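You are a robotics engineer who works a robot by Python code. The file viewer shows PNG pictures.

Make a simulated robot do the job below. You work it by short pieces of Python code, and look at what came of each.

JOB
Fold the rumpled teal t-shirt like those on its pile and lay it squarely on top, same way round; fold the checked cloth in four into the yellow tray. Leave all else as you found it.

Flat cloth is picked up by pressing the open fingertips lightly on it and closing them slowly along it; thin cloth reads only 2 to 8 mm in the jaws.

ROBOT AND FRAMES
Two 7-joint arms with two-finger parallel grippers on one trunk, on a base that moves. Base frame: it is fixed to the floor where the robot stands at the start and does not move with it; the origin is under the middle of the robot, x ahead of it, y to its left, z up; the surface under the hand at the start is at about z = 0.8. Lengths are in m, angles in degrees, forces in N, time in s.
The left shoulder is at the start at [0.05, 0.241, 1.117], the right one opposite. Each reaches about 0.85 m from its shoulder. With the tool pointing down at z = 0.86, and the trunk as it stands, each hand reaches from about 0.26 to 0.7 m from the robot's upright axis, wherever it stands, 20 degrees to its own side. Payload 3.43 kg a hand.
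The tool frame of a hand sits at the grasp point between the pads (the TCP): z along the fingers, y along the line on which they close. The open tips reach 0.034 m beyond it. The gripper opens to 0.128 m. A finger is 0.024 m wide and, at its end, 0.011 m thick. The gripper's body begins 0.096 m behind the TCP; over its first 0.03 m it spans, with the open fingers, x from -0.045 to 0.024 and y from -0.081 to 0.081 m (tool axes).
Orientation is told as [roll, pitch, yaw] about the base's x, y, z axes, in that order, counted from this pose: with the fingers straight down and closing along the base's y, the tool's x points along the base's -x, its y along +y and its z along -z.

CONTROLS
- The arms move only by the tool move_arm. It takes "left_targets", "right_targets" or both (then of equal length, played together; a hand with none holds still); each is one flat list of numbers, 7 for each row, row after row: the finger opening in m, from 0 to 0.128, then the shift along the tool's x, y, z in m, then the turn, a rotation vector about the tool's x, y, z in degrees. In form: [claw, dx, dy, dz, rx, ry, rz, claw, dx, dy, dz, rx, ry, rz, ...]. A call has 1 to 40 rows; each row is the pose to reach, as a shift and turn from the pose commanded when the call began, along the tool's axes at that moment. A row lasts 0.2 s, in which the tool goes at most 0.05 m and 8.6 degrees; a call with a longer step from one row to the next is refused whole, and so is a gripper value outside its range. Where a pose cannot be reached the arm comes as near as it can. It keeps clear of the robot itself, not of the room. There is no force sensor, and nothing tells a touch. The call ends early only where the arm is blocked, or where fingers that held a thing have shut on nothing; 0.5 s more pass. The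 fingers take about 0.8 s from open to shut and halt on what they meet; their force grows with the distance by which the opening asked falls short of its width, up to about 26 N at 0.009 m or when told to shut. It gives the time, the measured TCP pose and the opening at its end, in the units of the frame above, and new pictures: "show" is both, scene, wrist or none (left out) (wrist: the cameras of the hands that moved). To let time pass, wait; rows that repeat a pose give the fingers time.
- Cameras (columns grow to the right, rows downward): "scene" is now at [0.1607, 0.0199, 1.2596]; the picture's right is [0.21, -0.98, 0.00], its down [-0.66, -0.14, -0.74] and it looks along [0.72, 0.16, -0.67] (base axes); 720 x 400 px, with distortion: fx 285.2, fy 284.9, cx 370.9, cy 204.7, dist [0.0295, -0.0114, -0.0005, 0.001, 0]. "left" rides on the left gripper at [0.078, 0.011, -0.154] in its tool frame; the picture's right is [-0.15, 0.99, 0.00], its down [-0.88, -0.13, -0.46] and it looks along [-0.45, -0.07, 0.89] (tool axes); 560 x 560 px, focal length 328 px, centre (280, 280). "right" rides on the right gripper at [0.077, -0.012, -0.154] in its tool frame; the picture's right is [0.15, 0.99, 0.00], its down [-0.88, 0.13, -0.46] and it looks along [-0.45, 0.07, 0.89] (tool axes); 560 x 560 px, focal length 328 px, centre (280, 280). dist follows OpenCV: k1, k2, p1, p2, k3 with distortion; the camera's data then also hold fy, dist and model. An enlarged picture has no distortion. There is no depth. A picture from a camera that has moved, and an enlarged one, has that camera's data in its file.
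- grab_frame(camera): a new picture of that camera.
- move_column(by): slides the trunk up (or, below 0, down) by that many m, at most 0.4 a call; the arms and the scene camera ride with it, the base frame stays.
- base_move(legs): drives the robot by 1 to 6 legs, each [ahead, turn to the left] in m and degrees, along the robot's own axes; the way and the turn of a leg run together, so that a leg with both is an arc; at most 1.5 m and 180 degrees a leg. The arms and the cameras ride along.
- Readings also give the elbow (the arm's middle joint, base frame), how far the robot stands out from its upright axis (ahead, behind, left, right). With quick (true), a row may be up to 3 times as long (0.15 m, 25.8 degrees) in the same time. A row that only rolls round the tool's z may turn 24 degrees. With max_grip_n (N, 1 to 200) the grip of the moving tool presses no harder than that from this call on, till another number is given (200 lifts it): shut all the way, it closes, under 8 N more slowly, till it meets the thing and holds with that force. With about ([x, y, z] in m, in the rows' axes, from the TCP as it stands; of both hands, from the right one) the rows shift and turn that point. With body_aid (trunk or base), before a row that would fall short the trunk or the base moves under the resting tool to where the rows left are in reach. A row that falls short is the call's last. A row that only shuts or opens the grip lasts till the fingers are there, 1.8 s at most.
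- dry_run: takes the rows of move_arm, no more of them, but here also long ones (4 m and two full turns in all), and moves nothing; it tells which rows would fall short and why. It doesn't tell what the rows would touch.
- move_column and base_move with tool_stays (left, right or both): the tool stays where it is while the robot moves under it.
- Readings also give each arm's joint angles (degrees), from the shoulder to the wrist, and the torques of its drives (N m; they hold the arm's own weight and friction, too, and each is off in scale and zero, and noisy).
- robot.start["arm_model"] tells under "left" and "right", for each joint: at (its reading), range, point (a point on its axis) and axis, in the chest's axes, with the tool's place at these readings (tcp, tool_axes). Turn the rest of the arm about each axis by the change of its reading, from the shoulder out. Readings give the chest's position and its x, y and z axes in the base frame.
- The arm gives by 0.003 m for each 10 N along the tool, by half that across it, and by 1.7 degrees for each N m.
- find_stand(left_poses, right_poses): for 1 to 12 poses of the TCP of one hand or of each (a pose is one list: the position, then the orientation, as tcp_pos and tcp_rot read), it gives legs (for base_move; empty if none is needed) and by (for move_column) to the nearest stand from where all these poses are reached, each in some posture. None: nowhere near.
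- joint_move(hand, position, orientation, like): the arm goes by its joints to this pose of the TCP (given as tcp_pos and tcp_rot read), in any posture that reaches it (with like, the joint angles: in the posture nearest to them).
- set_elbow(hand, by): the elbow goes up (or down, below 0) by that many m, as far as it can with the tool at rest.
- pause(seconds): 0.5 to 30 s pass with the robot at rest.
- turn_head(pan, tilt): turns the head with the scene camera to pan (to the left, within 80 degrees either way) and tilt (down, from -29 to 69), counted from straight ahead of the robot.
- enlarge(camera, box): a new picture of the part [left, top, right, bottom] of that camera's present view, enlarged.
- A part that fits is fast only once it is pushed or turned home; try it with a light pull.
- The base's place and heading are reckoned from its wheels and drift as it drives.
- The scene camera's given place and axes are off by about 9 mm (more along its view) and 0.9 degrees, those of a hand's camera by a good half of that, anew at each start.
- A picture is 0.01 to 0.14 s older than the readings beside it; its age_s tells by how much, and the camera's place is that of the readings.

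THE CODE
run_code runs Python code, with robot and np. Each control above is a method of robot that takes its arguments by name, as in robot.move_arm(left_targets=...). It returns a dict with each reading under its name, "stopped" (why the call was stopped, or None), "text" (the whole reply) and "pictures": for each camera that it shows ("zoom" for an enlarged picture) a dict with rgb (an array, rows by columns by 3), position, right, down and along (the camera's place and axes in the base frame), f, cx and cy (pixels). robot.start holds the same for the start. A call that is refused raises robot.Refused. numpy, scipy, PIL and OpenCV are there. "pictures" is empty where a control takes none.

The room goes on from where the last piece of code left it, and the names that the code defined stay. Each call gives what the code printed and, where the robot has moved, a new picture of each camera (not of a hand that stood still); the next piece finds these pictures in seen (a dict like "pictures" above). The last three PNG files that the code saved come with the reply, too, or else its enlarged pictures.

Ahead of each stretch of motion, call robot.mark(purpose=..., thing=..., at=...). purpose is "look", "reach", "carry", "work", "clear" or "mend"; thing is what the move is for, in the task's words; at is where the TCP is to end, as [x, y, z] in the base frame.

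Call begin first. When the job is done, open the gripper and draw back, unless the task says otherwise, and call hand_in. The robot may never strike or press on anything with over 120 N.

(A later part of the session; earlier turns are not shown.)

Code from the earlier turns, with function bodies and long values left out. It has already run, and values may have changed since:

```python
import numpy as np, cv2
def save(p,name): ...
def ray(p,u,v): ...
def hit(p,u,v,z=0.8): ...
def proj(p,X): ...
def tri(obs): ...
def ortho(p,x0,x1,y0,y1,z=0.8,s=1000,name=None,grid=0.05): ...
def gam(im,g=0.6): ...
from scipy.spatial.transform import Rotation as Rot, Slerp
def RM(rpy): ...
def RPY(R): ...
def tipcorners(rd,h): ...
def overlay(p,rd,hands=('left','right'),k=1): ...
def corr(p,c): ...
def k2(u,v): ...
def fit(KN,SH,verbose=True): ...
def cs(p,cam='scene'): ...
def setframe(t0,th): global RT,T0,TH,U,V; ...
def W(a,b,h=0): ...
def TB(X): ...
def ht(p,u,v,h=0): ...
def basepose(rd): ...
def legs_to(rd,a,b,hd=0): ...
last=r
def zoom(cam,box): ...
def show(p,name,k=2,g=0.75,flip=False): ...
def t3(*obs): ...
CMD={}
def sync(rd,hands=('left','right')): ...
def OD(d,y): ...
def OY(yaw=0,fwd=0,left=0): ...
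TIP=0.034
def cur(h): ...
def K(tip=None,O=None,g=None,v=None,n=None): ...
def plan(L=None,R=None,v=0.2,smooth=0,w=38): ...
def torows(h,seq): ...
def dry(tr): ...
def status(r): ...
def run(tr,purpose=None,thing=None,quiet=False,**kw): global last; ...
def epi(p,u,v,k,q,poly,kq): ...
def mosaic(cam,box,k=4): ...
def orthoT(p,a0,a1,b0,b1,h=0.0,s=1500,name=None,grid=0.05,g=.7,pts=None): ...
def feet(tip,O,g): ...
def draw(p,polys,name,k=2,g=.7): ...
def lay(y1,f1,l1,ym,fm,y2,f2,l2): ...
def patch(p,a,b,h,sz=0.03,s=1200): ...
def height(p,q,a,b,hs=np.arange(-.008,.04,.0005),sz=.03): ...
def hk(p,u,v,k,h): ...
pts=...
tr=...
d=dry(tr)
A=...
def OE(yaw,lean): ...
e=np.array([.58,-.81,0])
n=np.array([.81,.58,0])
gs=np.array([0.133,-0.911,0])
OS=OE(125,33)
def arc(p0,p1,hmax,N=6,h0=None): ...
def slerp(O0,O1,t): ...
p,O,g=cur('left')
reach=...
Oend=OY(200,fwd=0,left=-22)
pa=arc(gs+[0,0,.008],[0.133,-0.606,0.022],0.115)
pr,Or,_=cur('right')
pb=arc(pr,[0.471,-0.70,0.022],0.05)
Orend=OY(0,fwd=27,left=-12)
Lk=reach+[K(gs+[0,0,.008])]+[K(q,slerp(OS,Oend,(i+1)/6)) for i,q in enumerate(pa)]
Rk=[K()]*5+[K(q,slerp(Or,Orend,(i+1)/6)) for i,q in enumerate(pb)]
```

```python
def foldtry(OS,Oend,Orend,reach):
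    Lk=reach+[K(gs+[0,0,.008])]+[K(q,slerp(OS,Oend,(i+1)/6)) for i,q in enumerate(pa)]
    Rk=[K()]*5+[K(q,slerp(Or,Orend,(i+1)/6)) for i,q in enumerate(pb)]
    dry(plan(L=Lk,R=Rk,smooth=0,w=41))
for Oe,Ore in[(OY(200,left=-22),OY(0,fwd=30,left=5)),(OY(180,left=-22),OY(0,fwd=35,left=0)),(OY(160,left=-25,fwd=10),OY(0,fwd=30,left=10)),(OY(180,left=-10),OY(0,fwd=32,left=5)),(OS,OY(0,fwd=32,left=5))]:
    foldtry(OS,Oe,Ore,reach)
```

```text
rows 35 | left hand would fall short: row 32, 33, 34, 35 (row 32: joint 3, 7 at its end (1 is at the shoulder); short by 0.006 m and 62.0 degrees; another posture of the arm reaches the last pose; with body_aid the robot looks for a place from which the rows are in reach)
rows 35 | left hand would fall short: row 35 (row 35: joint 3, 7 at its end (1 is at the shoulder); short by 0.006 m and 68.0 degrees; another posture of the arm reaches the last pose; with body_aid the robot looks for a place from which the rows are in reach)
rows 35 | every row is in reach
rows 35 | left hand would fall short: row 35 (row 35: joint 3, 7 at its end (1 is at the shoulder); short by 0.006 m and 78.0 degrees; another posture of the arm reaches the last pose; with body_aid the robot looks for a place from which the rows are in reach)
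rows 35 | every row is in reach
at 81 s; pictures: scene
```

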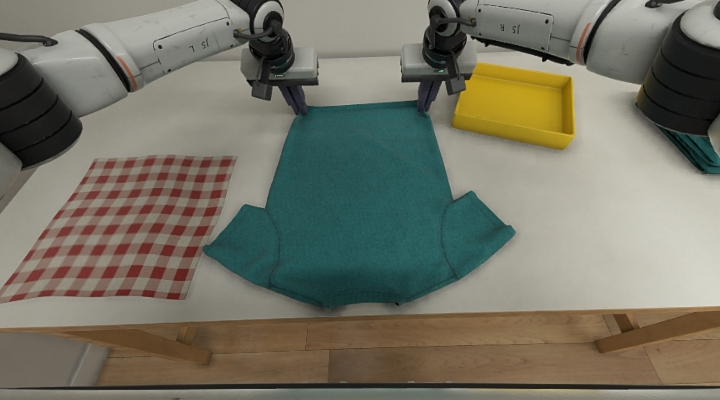

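```python
def torows(h,seq):
    p0,Rc,_=CMD[h];rows=[];prev=np.zeros(3)
    for tip,O,g in seq:
        Rb=RT@O;p=W(*(tip-O[:,2]*TIP));rv=np.degrees(Rot.from_matrix(Rc.T@Rb).as_rotvec());a=np.linalg.norm(rv)
        if a>1e-6:
            alt=rv*(a-360)/a
            if np.linalg.norm(alt-prev)<np.linalg.norm(rv-prev): rv=alt
        prev=rv
        rows+=[float(np.clip(g,0,.128))]+list(map(float,Rc.T@(p-p0)))+list(map(float,rv))
    return rows
foldtry(OS,OY(200,left=-22),OY(0,fwd=32,left=3),reach)
run(plan(L=[K(g=0.026,n=2)]),'clear','rumpled teal t-shirt (left hem corner)',quiet=True)
r=run(plan(L=reach,smooth=2,w=41),'reach','rumpled teal t-shirt (right sleeve)')
C=zoom('left',[140,110,420,380]);draw(C,feet(gs+[0,0,.009],OS,.036),'a.png',k=1.6)
```

```text
rows 35 | every row is in reach
left tip [ 0.1187 -0.891   0.0433] err [-0.3 -0.1 -0.4] open 0.0357 q [73.4, -1.9, -86.6, 106.3, -131.4, 78.3, 53.6] tq [11.53, -3.24, 7.19, 2.38, -0.45, -0.25, 0.21]
right tip [ 0.4707 -0.8164  0.0144] err [-0.4 -0.5  0.4] open 0.0029 q [90.3, 9.2, -105.7, 45.3, -93.0, 60.4, -141.3] tq [16.3, -0.86, 3.94, -0.28, -0.23, -0.24, 0.11]
at 88 s; pictures: scene, left, a.png
```

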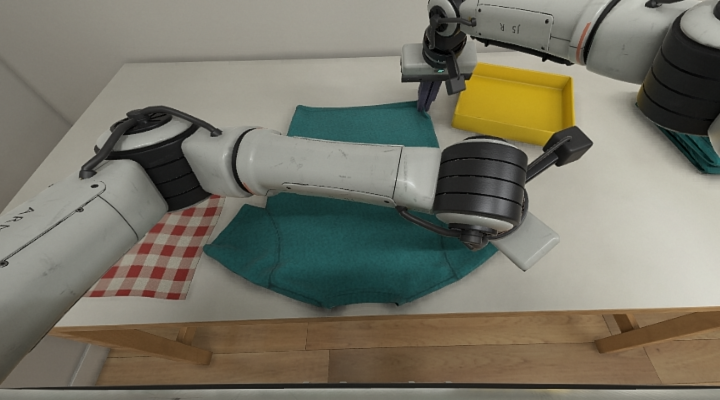

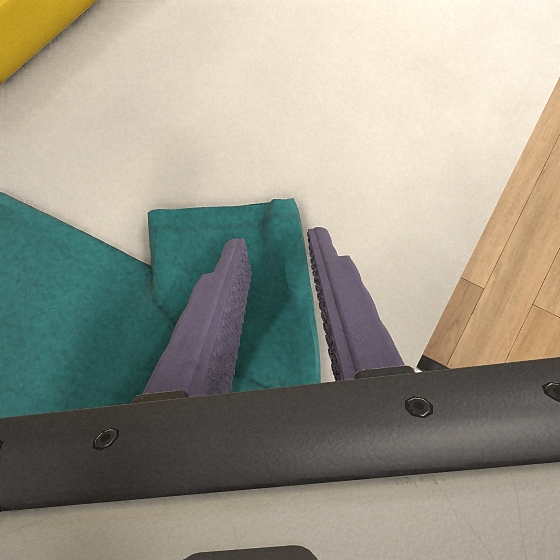

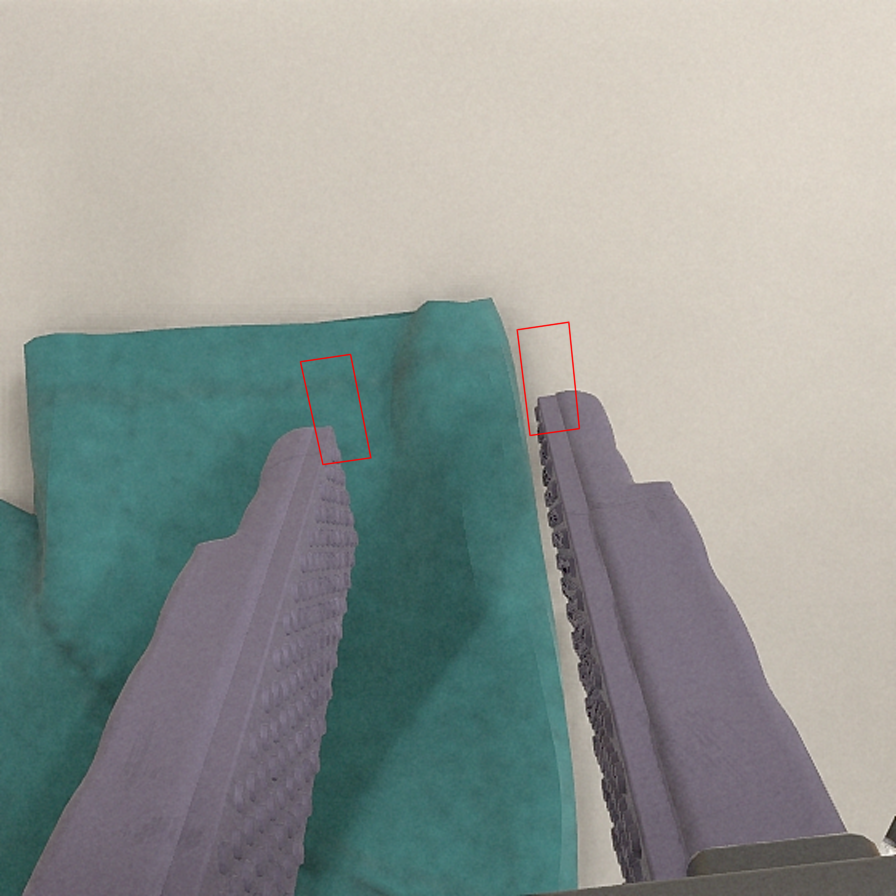

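```python
gs=gs-n*0.005+e*0.002
r=run(plan(L=[K(gs-OS[:,2]*0.012+[0,0,.012],v=0.1),K(gs+[0,0,.0095],v=0.05)]),'reach','rumpled teal t-shirt (right sleeve)')
r=run(plan(L=[K(g=0.0,n=5)]))
C=zoom('left',[140,110,420,380]);show(C,'a.png',k=1.6)
```

```text
left tip [ 0.1301 -0.9156  0.0101] err [-0.2 -0.1  0.6] open 0.0357 q [70.7, -5.4, -89.6, 98.3, -134.4, 73.6, 51.6] tq [10.73, -3.45, 5.76, 2.79, -0.22, -0.28, 0.15]
right tip [ 0.4706 -0.8165  0.0145] err [-0.5 -0.5  0.5] open 0.0029 q [90.3, 9.2, -105.7, 45.3, -93.0, 60.4, -141.3] tq [16.17, -1.04, 3.86, -0.59, -0.21, -0.25, 0.13]
left tip [ 0.1303 -0.9156  0.0103] err [ 0.1 -0.1  0.8] open 0.0029 q [70.6, -5.2, -89.5, 98.3, -134.3, 73.4, 51.5] tq [9.95, -2.55, 5.48, 2.87, -0.22, -0.23, 0.15]
right tip [ 0.4706 -0.8166  0.0144] err [-0.5 -0.6  0.4] open 0.0029 q [90.3, 9.2, -105.7, 45.3, -93.0, 60.4, -141.3] tq [16.55, -0.98, 3.94, -0.21, -0.25, -0.26, 0.17]
at 92 s; pictures: scene, left, a.png
```

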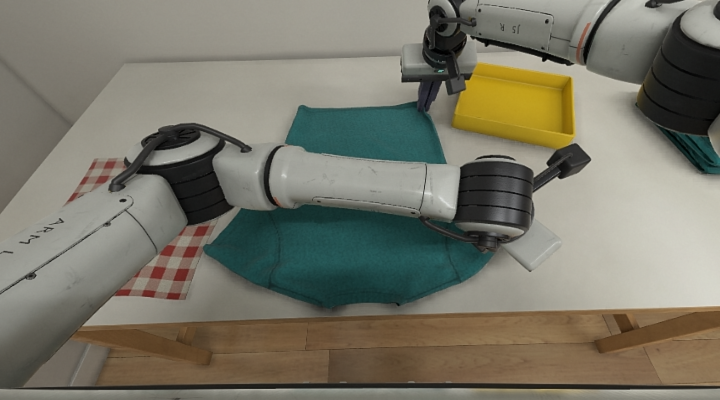

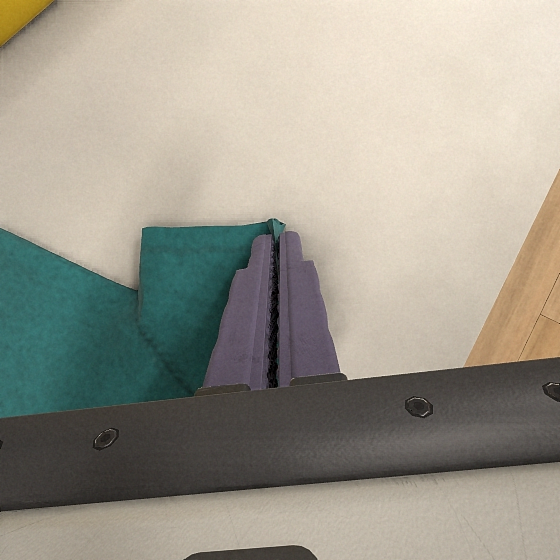

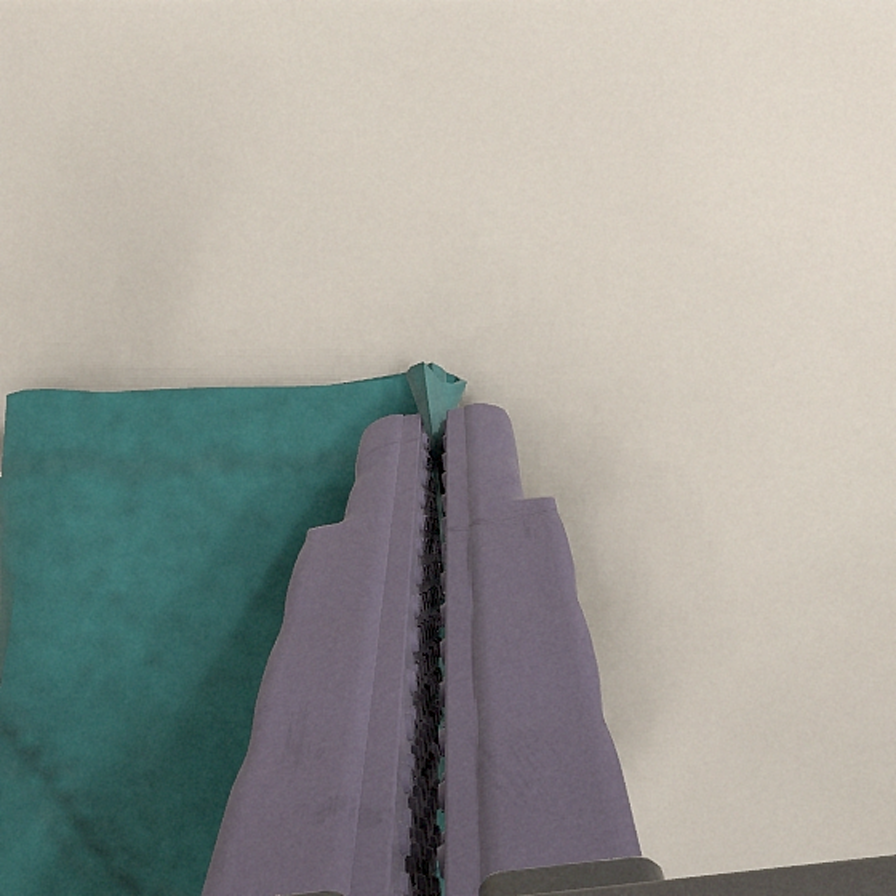

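```python
pl,Ol,_=cur('left');pr,Or,_=cur('right')
Oend=OY(195,left=-22);Orend=OY(0,fwd=32,left=3)
pa=arc(pl,[0.131,-0.612,0.024],0.11,8);pb=arc(pr,[0.471,-0.706,0.022],0.04,8)
tr=plan(L=[K(q,slerp(Ol,Oend,(i+1)/8),n=2) for i,q in enumerate(pa)],R=[K(q,slerp(Or,Orend,(i+1)/8)) for i,q in enumerate(pb)],v=0.16,smooth=1)
d=dry(tr)
if 'every row' in d['text']:
    r=run(tr,'work','rumpled teal t-shirt (right side fold)')
    A=mosaic('scene',[170,60,560,350],k=3.4);show(A,'a.png',k=1,g=.7)
    orthoT(A,-.02,.54,-1.0,-.36,h=.01,s=1800,name='b.png')
```

```text
rows 16 | every row is in reach
left tip [ 0.1311 -0.612   0.0241] err [ 0.2 -0.1  0.1] open 0.0029 q [52.6, 42.8, -55.7, 122.2, -102.2, 88.5, 85.4] tq [10.7, 0.86, 5.2, 3.52, 0.09, -0.17, 0.18]
right tip [ 0.4708 -0.7062  0.0223] err [-0.2 -0.4  0.3] open 0.0029 q [90.7, 0.4, -108.4, 49.4, -102.4, 53.7, -123.1] tq [16.44, -0.6, 4.32, -1.23, -0.35, -0.19, 0.04]
at 96 s; pictures: scene, right, left, a.png, b.png
```

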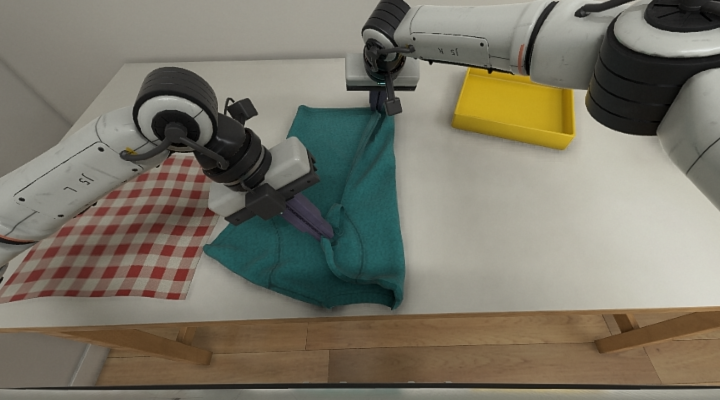

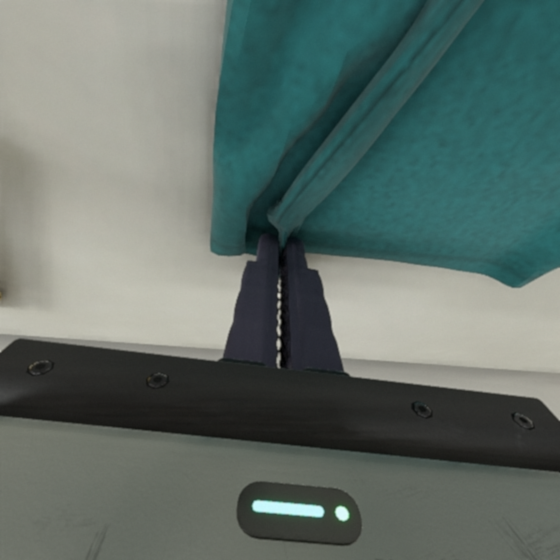

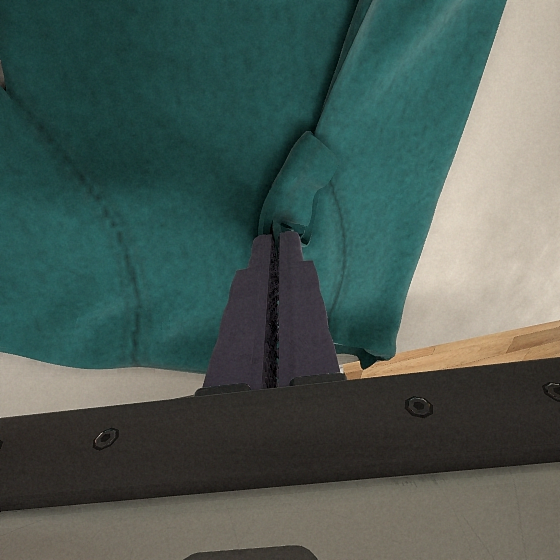

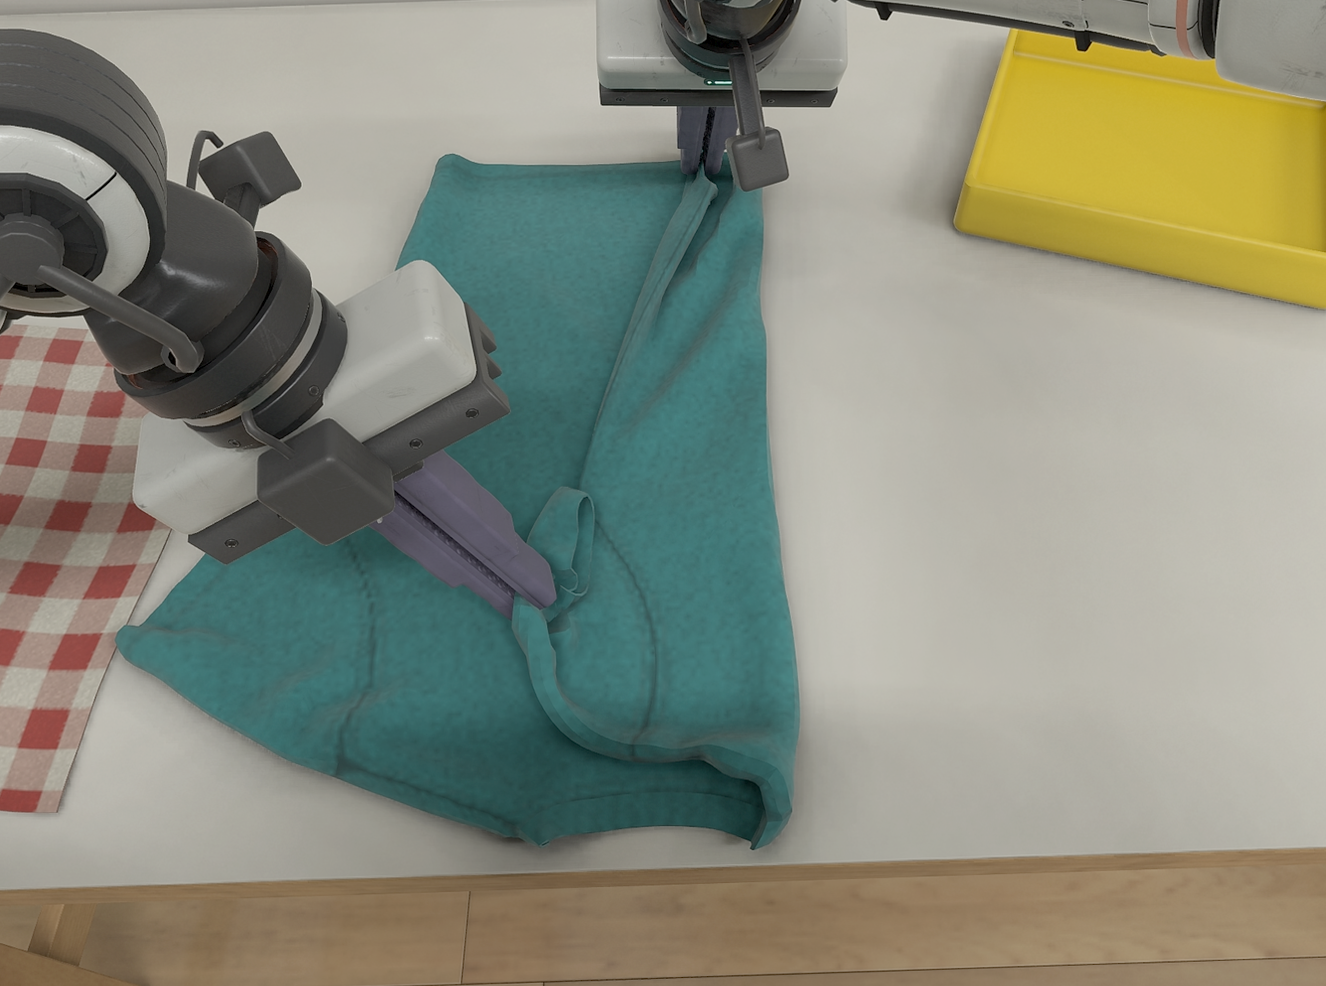

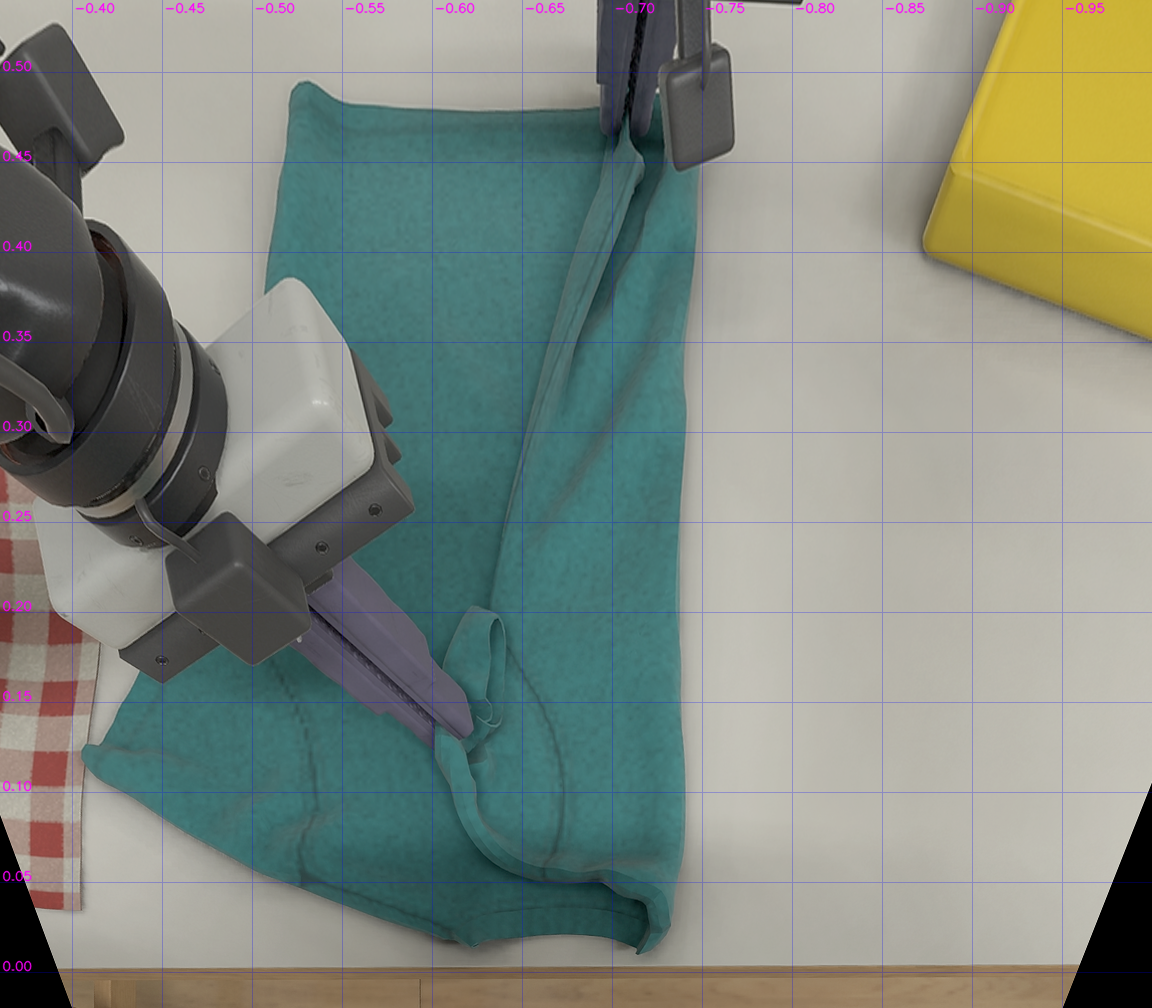

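```python
tr=plan(L=[K([0.13,-0.66,0.075],OY(210,left=-24)),K([0.128,-0.715,0.092],OY(225,left=-26)),K([0.128,-0.68,0.06],OY(232,left=-26)),K([0.13,-0.652,0.032],OY(234,left=-26))],
        R=[K([0.471,-0.715,0.035]),K([0.471,-0.738,0.04]),K([0.471,-0.728,0.032]),K([0.471,-0.718,0.022])],v=0.1,smooth=1)
d=dry(tr)
if 'every row' in d['text']:
    r=run(tr,'mend','rumpled teal t-shirt (right side fold)')
    A=mosaic('scene',[250,80,470,330],k=4);show(A,'a.png',k=1,g=.7)
    orthoT(A,-.02,.54,-.85,-.45,h=.012,s=1800,name='b.png')
```

```text
rows 12 | every row is in reach
left tip [ 0.1303 -0.6524  0.032 ] err [ 0.2 -0.3 -0. ] open 0.0027 q [50.7, 37.1, -53.7, 121.5, -104.5, 88.1, 126.7] tq [10.62, 0.23, 4.85, 3.1, 0.15, -0.28, 0.2]
right tip [ 0.4707 -0.7182  0.0225] err [-0.2 -0.3  0.5] open 0.0029 q [92.1, 2.2, -110.6, 51.5, -100.7, 52.7, -122.8] tq [16.06, -0.62, 4.26, -0.92, -0.36, -0.39, 0.12]
at 99 s; pictures: scene, right, left, a.png, b.png
```

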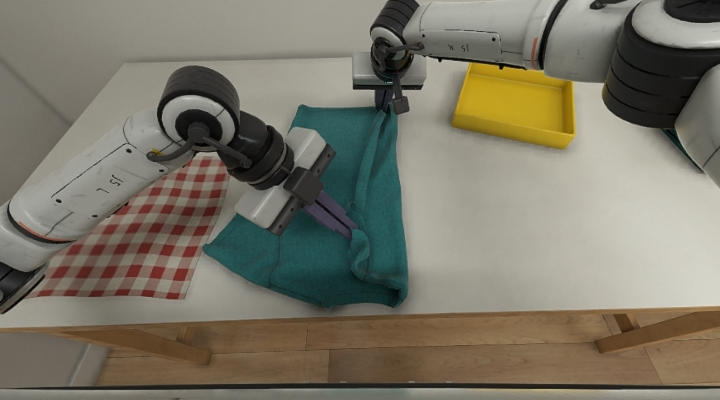

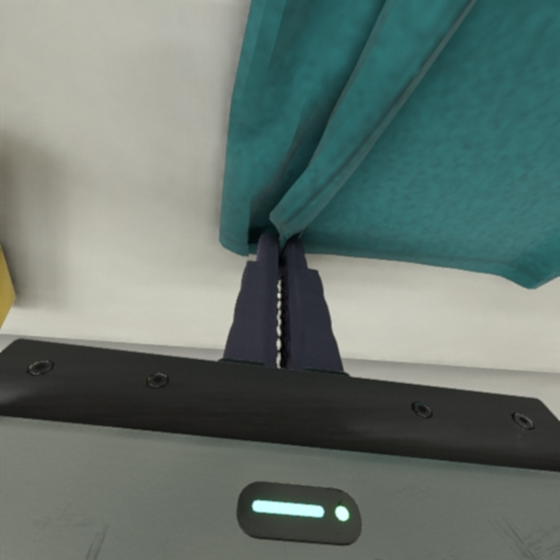

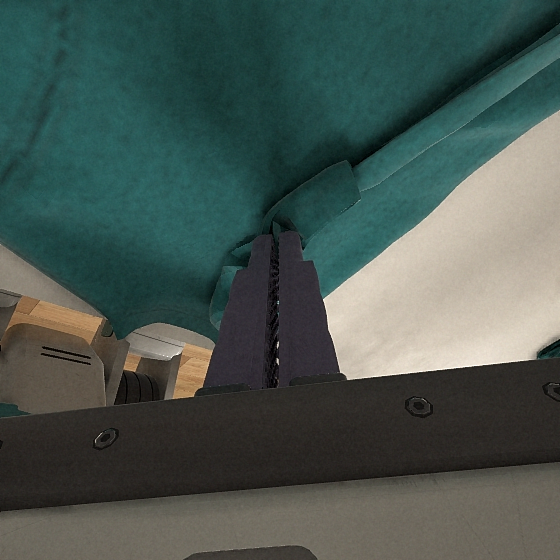

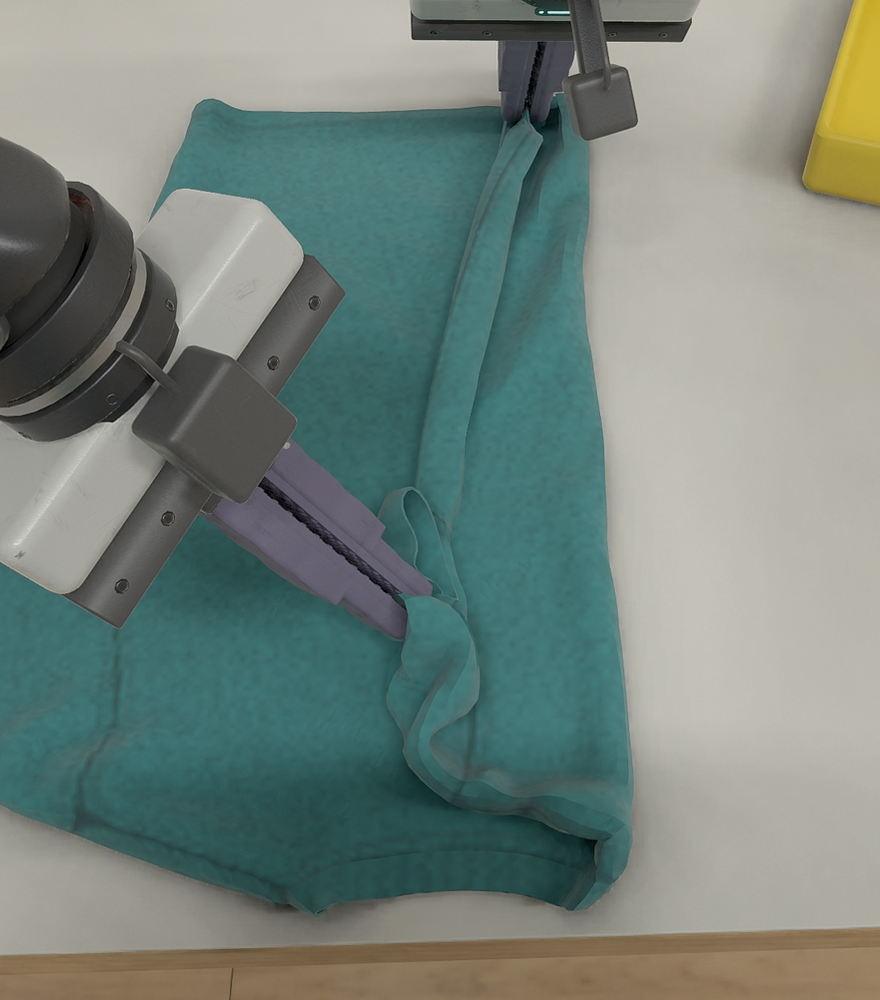

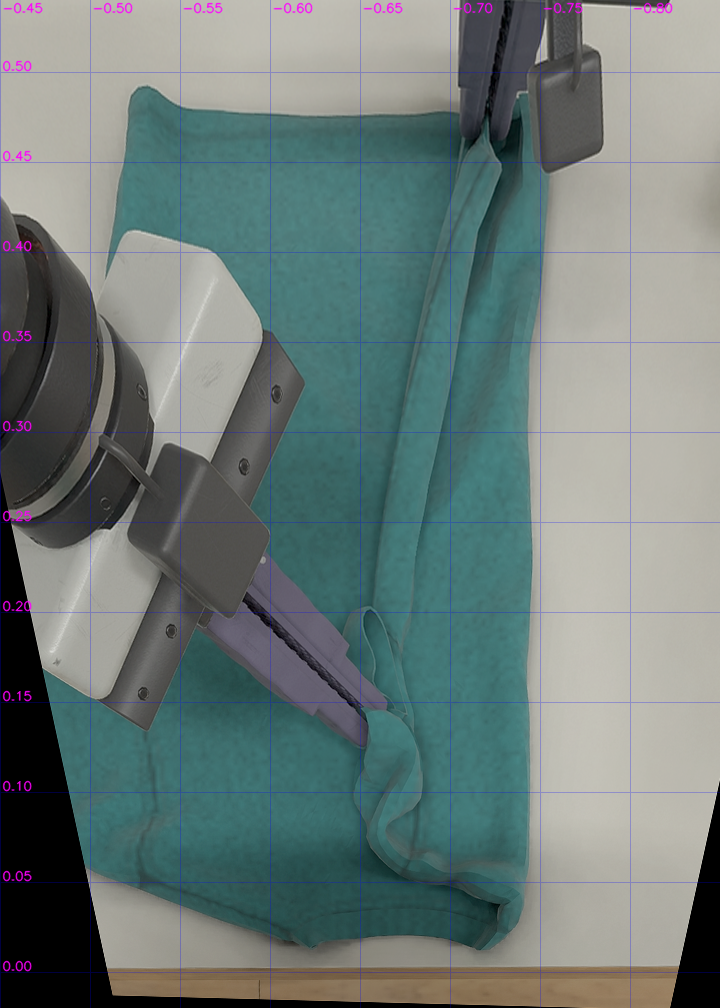

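```python
tr=plan(L=[K([0.13,-0.72,0.095],OY(195,left=-26)),K([0.13,-0.82,0.105],OY(155,fwd=10,left=-28)),K([0.13,-0.885,0.06],OS),K([0.13,-0.80,0.10],OY(135,fwd=12,left=-32)),K([0.13,-0.72,0.092],OY(145,fwd=8,left=-36)),K([0.13,-0.675,0.066],OY(155,fwd=5,left=-40))],
        R=[K([0.471,-0.745,0.045]),K([0.471,-0.785,0.045]),K([0.471,-0.808,0.028]),K([0.471,-0.775,0.042]),K([0.471,-0.745,0.04]),K([0.471,-0.728,0.033])],v=0.14,smooth=1,w=41)
d=dry(tr)
if 'every row' in d['text']:
    r=run(tr,'mend','rumpled teal t-shirt (right side fold)')
    A=mosaic('scene',[250,80,470,330],k=4);show(A,'a.png',k=1,g=.7)
    orthoT(A,-.02,.54,-.85,-.45,h=.012,s=1800,name='b.png')
```

```text
rows 25 | every row is in reach
left tip [ 0.1303 -0.6751  0.0661] err [ 0.2 -0.  -0. ] open 0.0027 q [56.1, 48.7, -61.8, 127.3, -99.1, 64.2, 46.7] tq [10.2, 0.73, 5.64, 2.77, 0.02, -0.64, 0.2]
right tip [ 0.471 -0.728  0.033] err [-0.  -0.1  0. ] open 0.0029 q [93.0, 4.2, -109.7, 53.5, -100.9, 53.5, -123.2] tq [16.19, -0.26, 4.72, -0.45, -0.34, -0.38, 0.09]
at 105 s; pictures: scene, right, left, a.png, b.png
```

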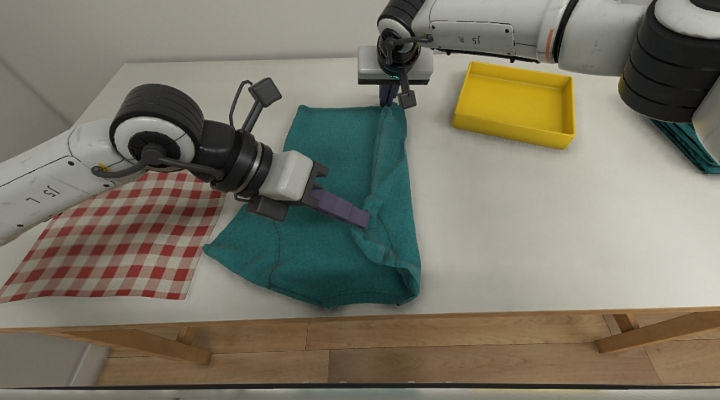

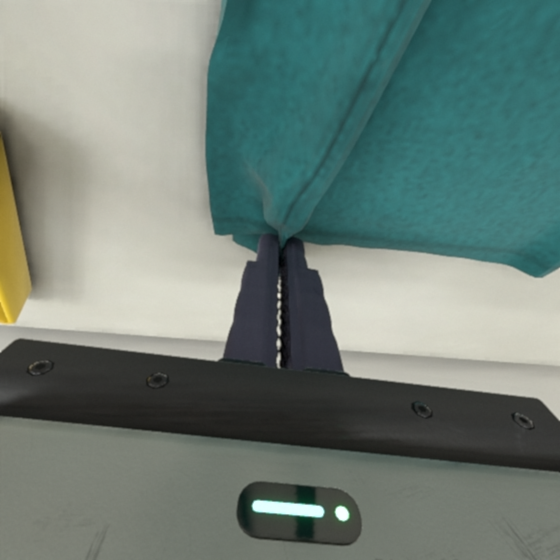

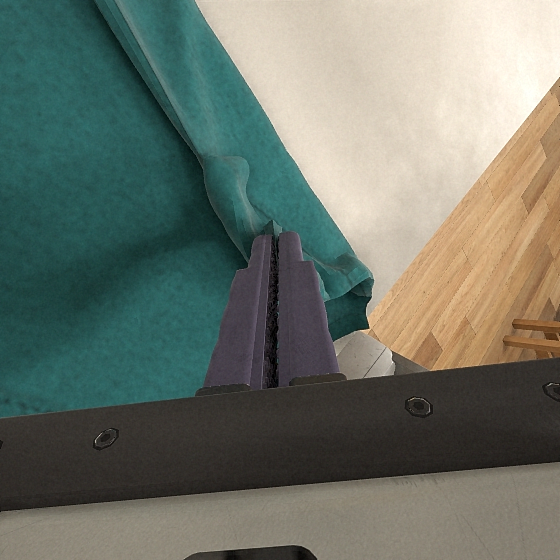

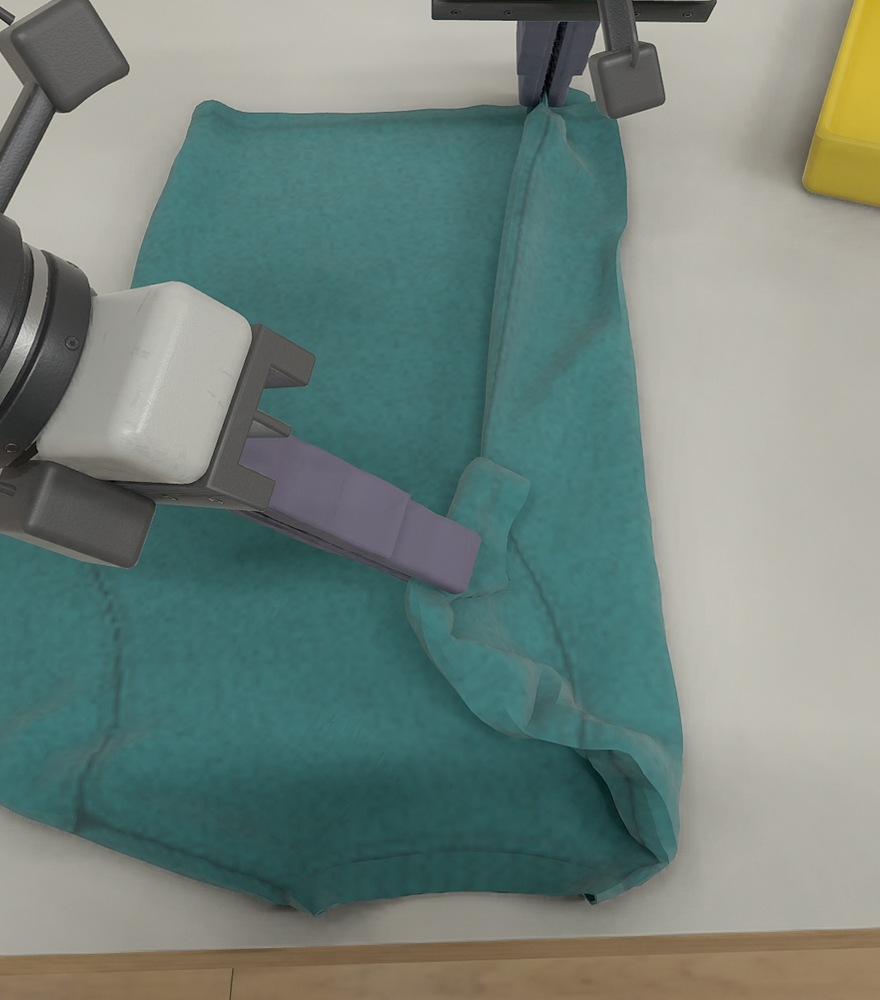

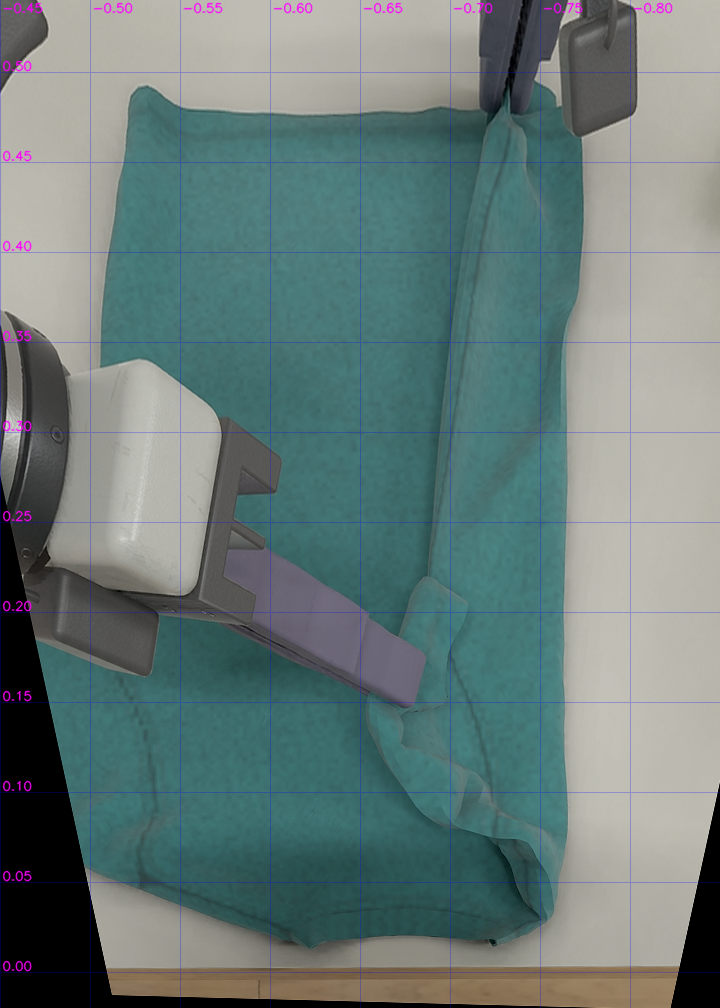

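```python
tr=plan(L=[K([0.13,-0.658,0.048],OY(155,fwd=5,left=-43)),K([0.13,-0.646,0.028],OY(155,fwd=5,left=-45))],
        R=[K([0.471,-0.717,0.028]),K([0.471,-0.709,0.021])],v=0.07,smooth=1)
r=run(tr,'work','rumpled teal t-shirt (right side fold)')
A=mosaic('scene',[250,80,470,330],k=4);show(A,'a.png',k=1,g=.7)
orthoT(A,-.02,.54,-.85,-.45,h=.012,s=1800,name='b.png')
```

```text
left tip [ 0.1306 -0.6456  0.0273] err [ 0.6  0.3 -0.6] open 0.0027 q [46.4, 57.0, -61.1, 125.5, -95.3, 53.5, 32.7] tq [9.34, 2.07, 5.25, 3.78, 0.17, -0.63, 0.2]
right tip [ 0.4705 -0.7095  0.0212] err [-0.4 -0.6  0.2] open 0.0029 q [91.3, 0.8, -109.8, 49.9, -101.3, 53.1, -122.9] tq [16.76, -0.69, 4.46, -0.28, -0.27, -0.34, 0.07]
at 106 s; pictures: scene, right, left, a.png, b.png
```

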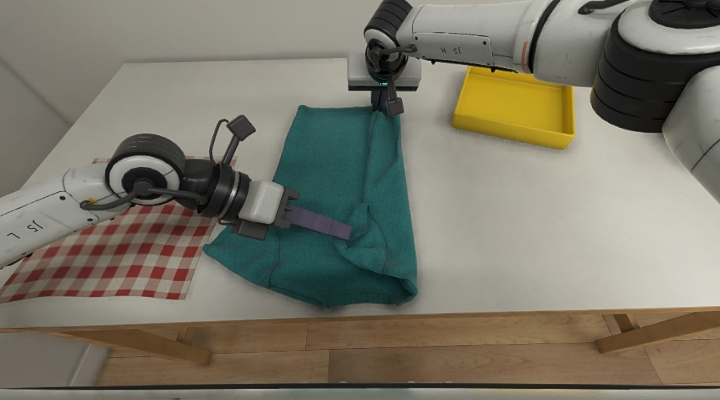

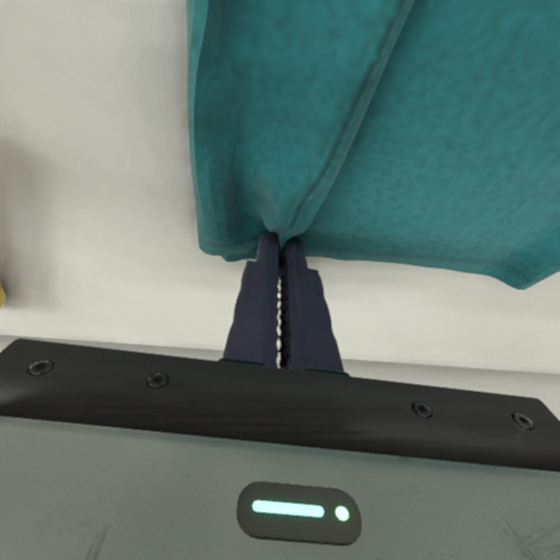

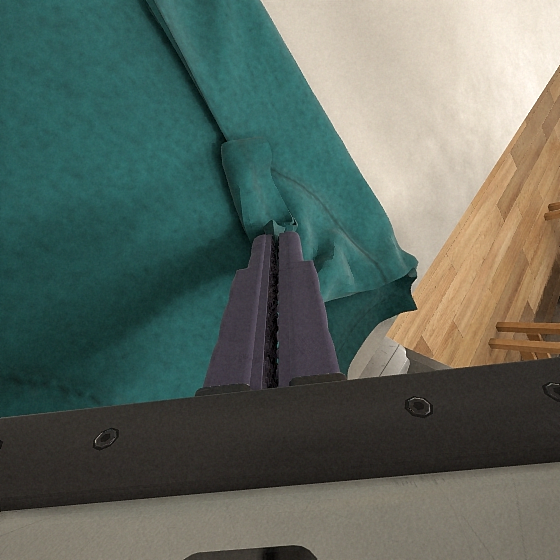

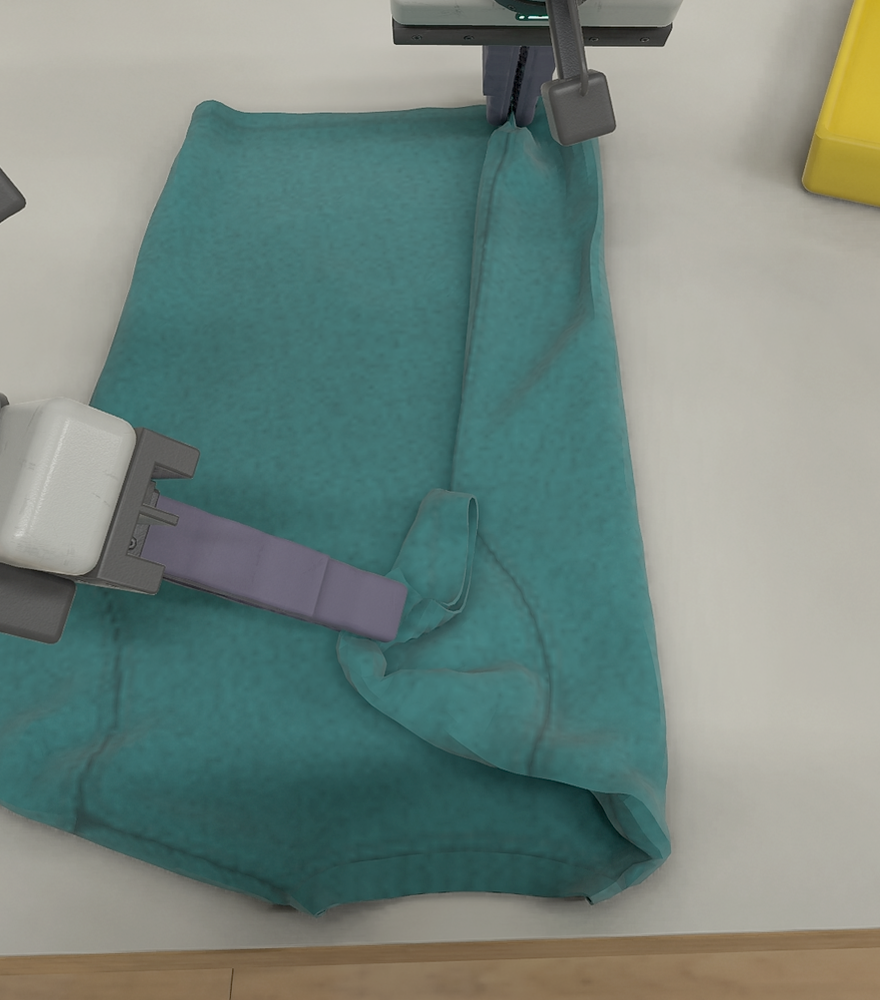

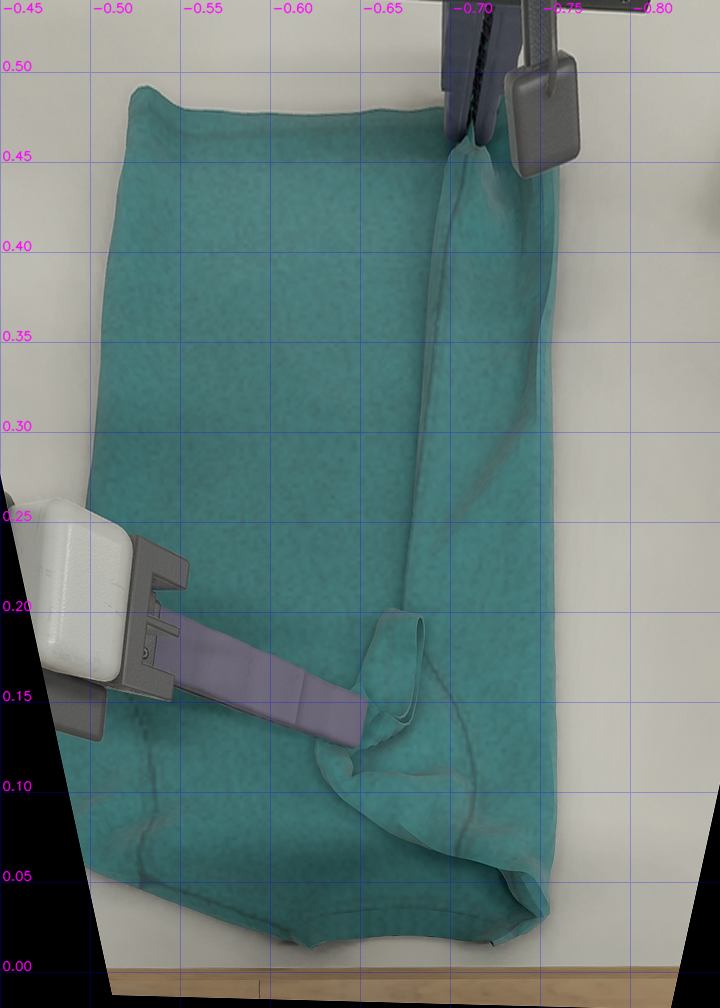

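```python
pl,Ol,_=cur('left');pr,Or,_=cur('right')
tr=plan(L=[K(pl+[0,.004,0.002],g=0.016,n=2),K(pl+[0,.012,.004],g=0.02,n=1),K(pl+[0.0,.06,.018],g=0.024),K(pl+[0.02,.09,.06],OY(135,fwd=6,left=-36),g=0.03)],
        R=[K(g=0.018,n=2),K(pr+[0,.003,.003],g=0.02),K(pr+[-.008,.014,.03],g=0.024),K(pr+[-.04,.012,.07],OY(-15,fwd=28,left=3),g=0.03)],v=0.12,smooth=1,w=41)
r=run(tr,'clear','rumpled teal t-shirt')
A=mosaic('scene',[250,80,470,330],k=4);show(A,'a.png',k=1,g=.7)
orthoT(A,-.02,.54,-.85,-.45,h=.012,s=1800,name='b.png')
```

```text
left tip [ 0.15   -0.5558  0.088 ] err [-0.1  0.2 -0. ] open 0.0302 q [54.7, 67.0, -52.4, 125.4, -82.0, 68.2, 7.8] tq [8.19, 2.93, 5.96, 2.22, 0.16, -0.7, 0.21]
right tip [ 0.4313 -0.6975  0.092 ] err [ 0.2 -0.4  0.9] open 0.0298 q [99.6, 3.7, -105.5, 59.8, -96.7, 63.7, -105.7] tq [15.94, -0.56, 4.93, -0.77, -0.31, -0.1, 0.13]
at 108 s; pictures: scene, right, left, a.png, b.png
```

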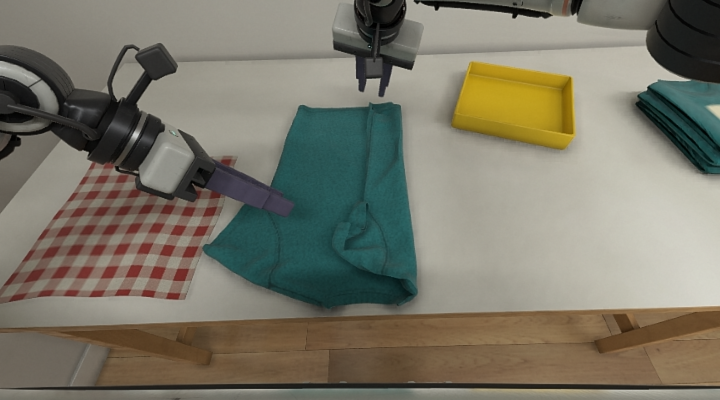

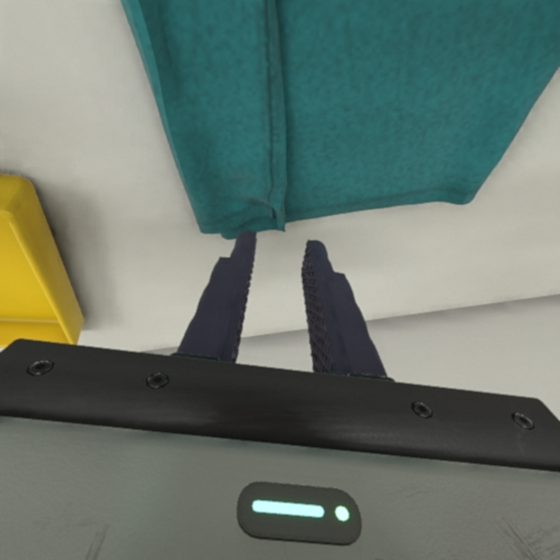

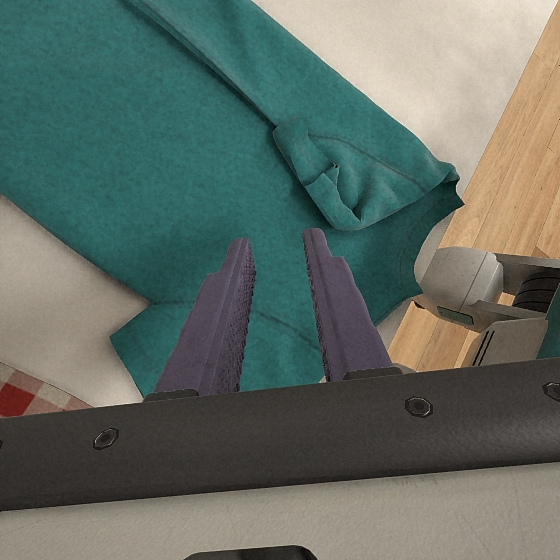

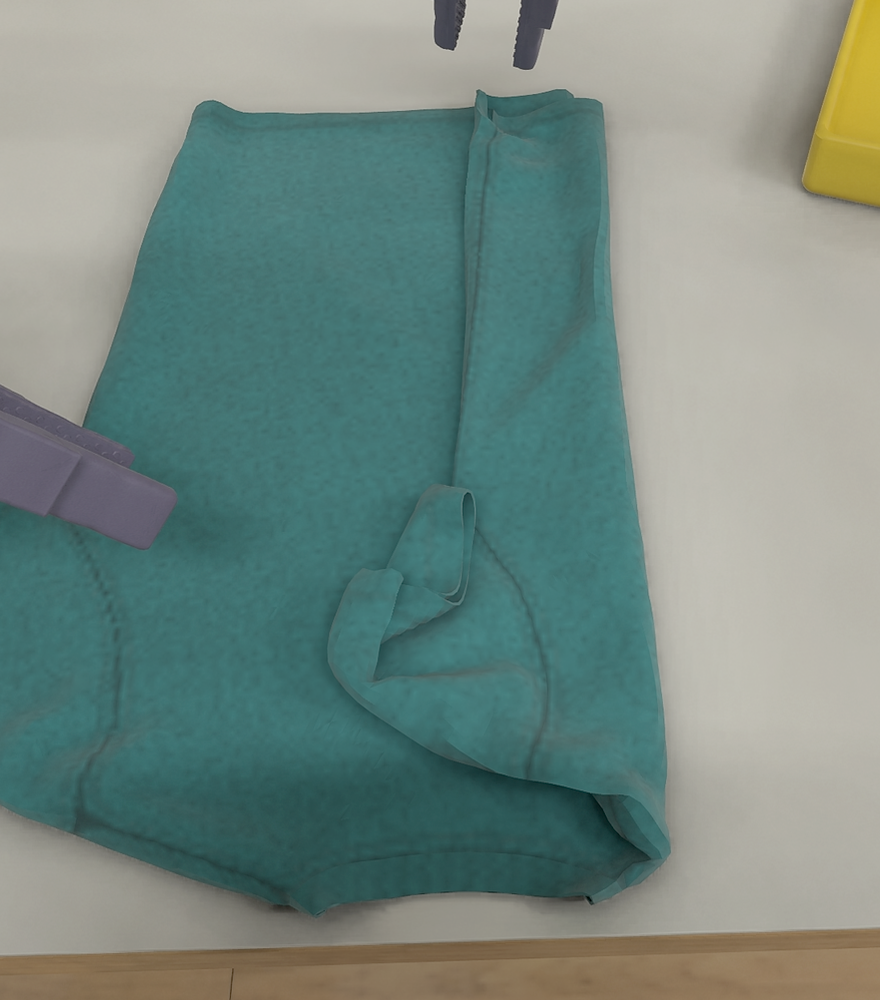

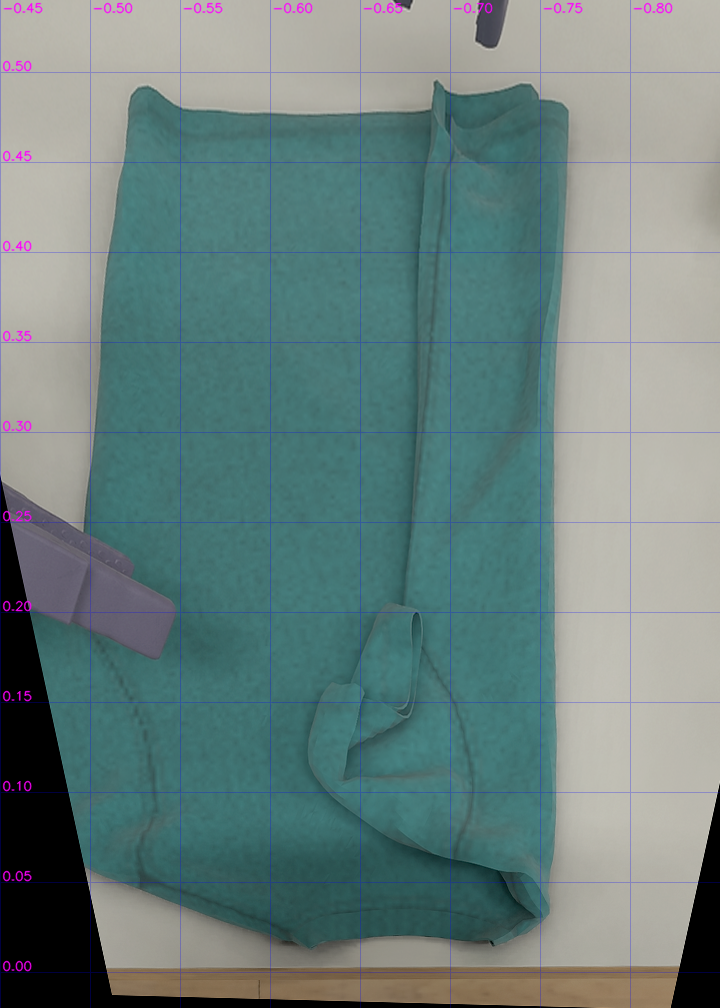

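```python
C=zoom('left',[250,80,470,280]);show(C,'a.png',k=2,g=.7)
A=zoom('scene',[315,190,435,280]);show(A,'b.png',k=2,g=.7)
for ab in[(0.17,-0.70),(0.15,-0.70),(0.125,-0.68),(0.175,-0.665),(0.135,-0.632),(0.09,-0.68),(0.25,-0.71),(0.17,-0.735),(0.17,-0.61),(0.10,-0.74)]: print(ab,height(A,C,*ab,sz=.02))
```

```text
(0.17, -0.7) (0.0095, 0.91)
(0.15, -0.7) (0.012, 0.89)
(0.125, -0.68) (0.018, 0.61)
(0.175, -0.665) (0.0215, 0.68)
(0.135, -0.632) (0.0265, 0.74)
(0.09, -0.68) (0.0235, 0.47)
(0.25, -0.71) (-0.008, 0.27)
(0.17, -0.735) (0.017, 0.72)
(0.17, -0.61) (0.004, 0.88)
(0.1, -0.74) (0.0155, 0.64)
at 108 s; pictures: a.png, b.png
```

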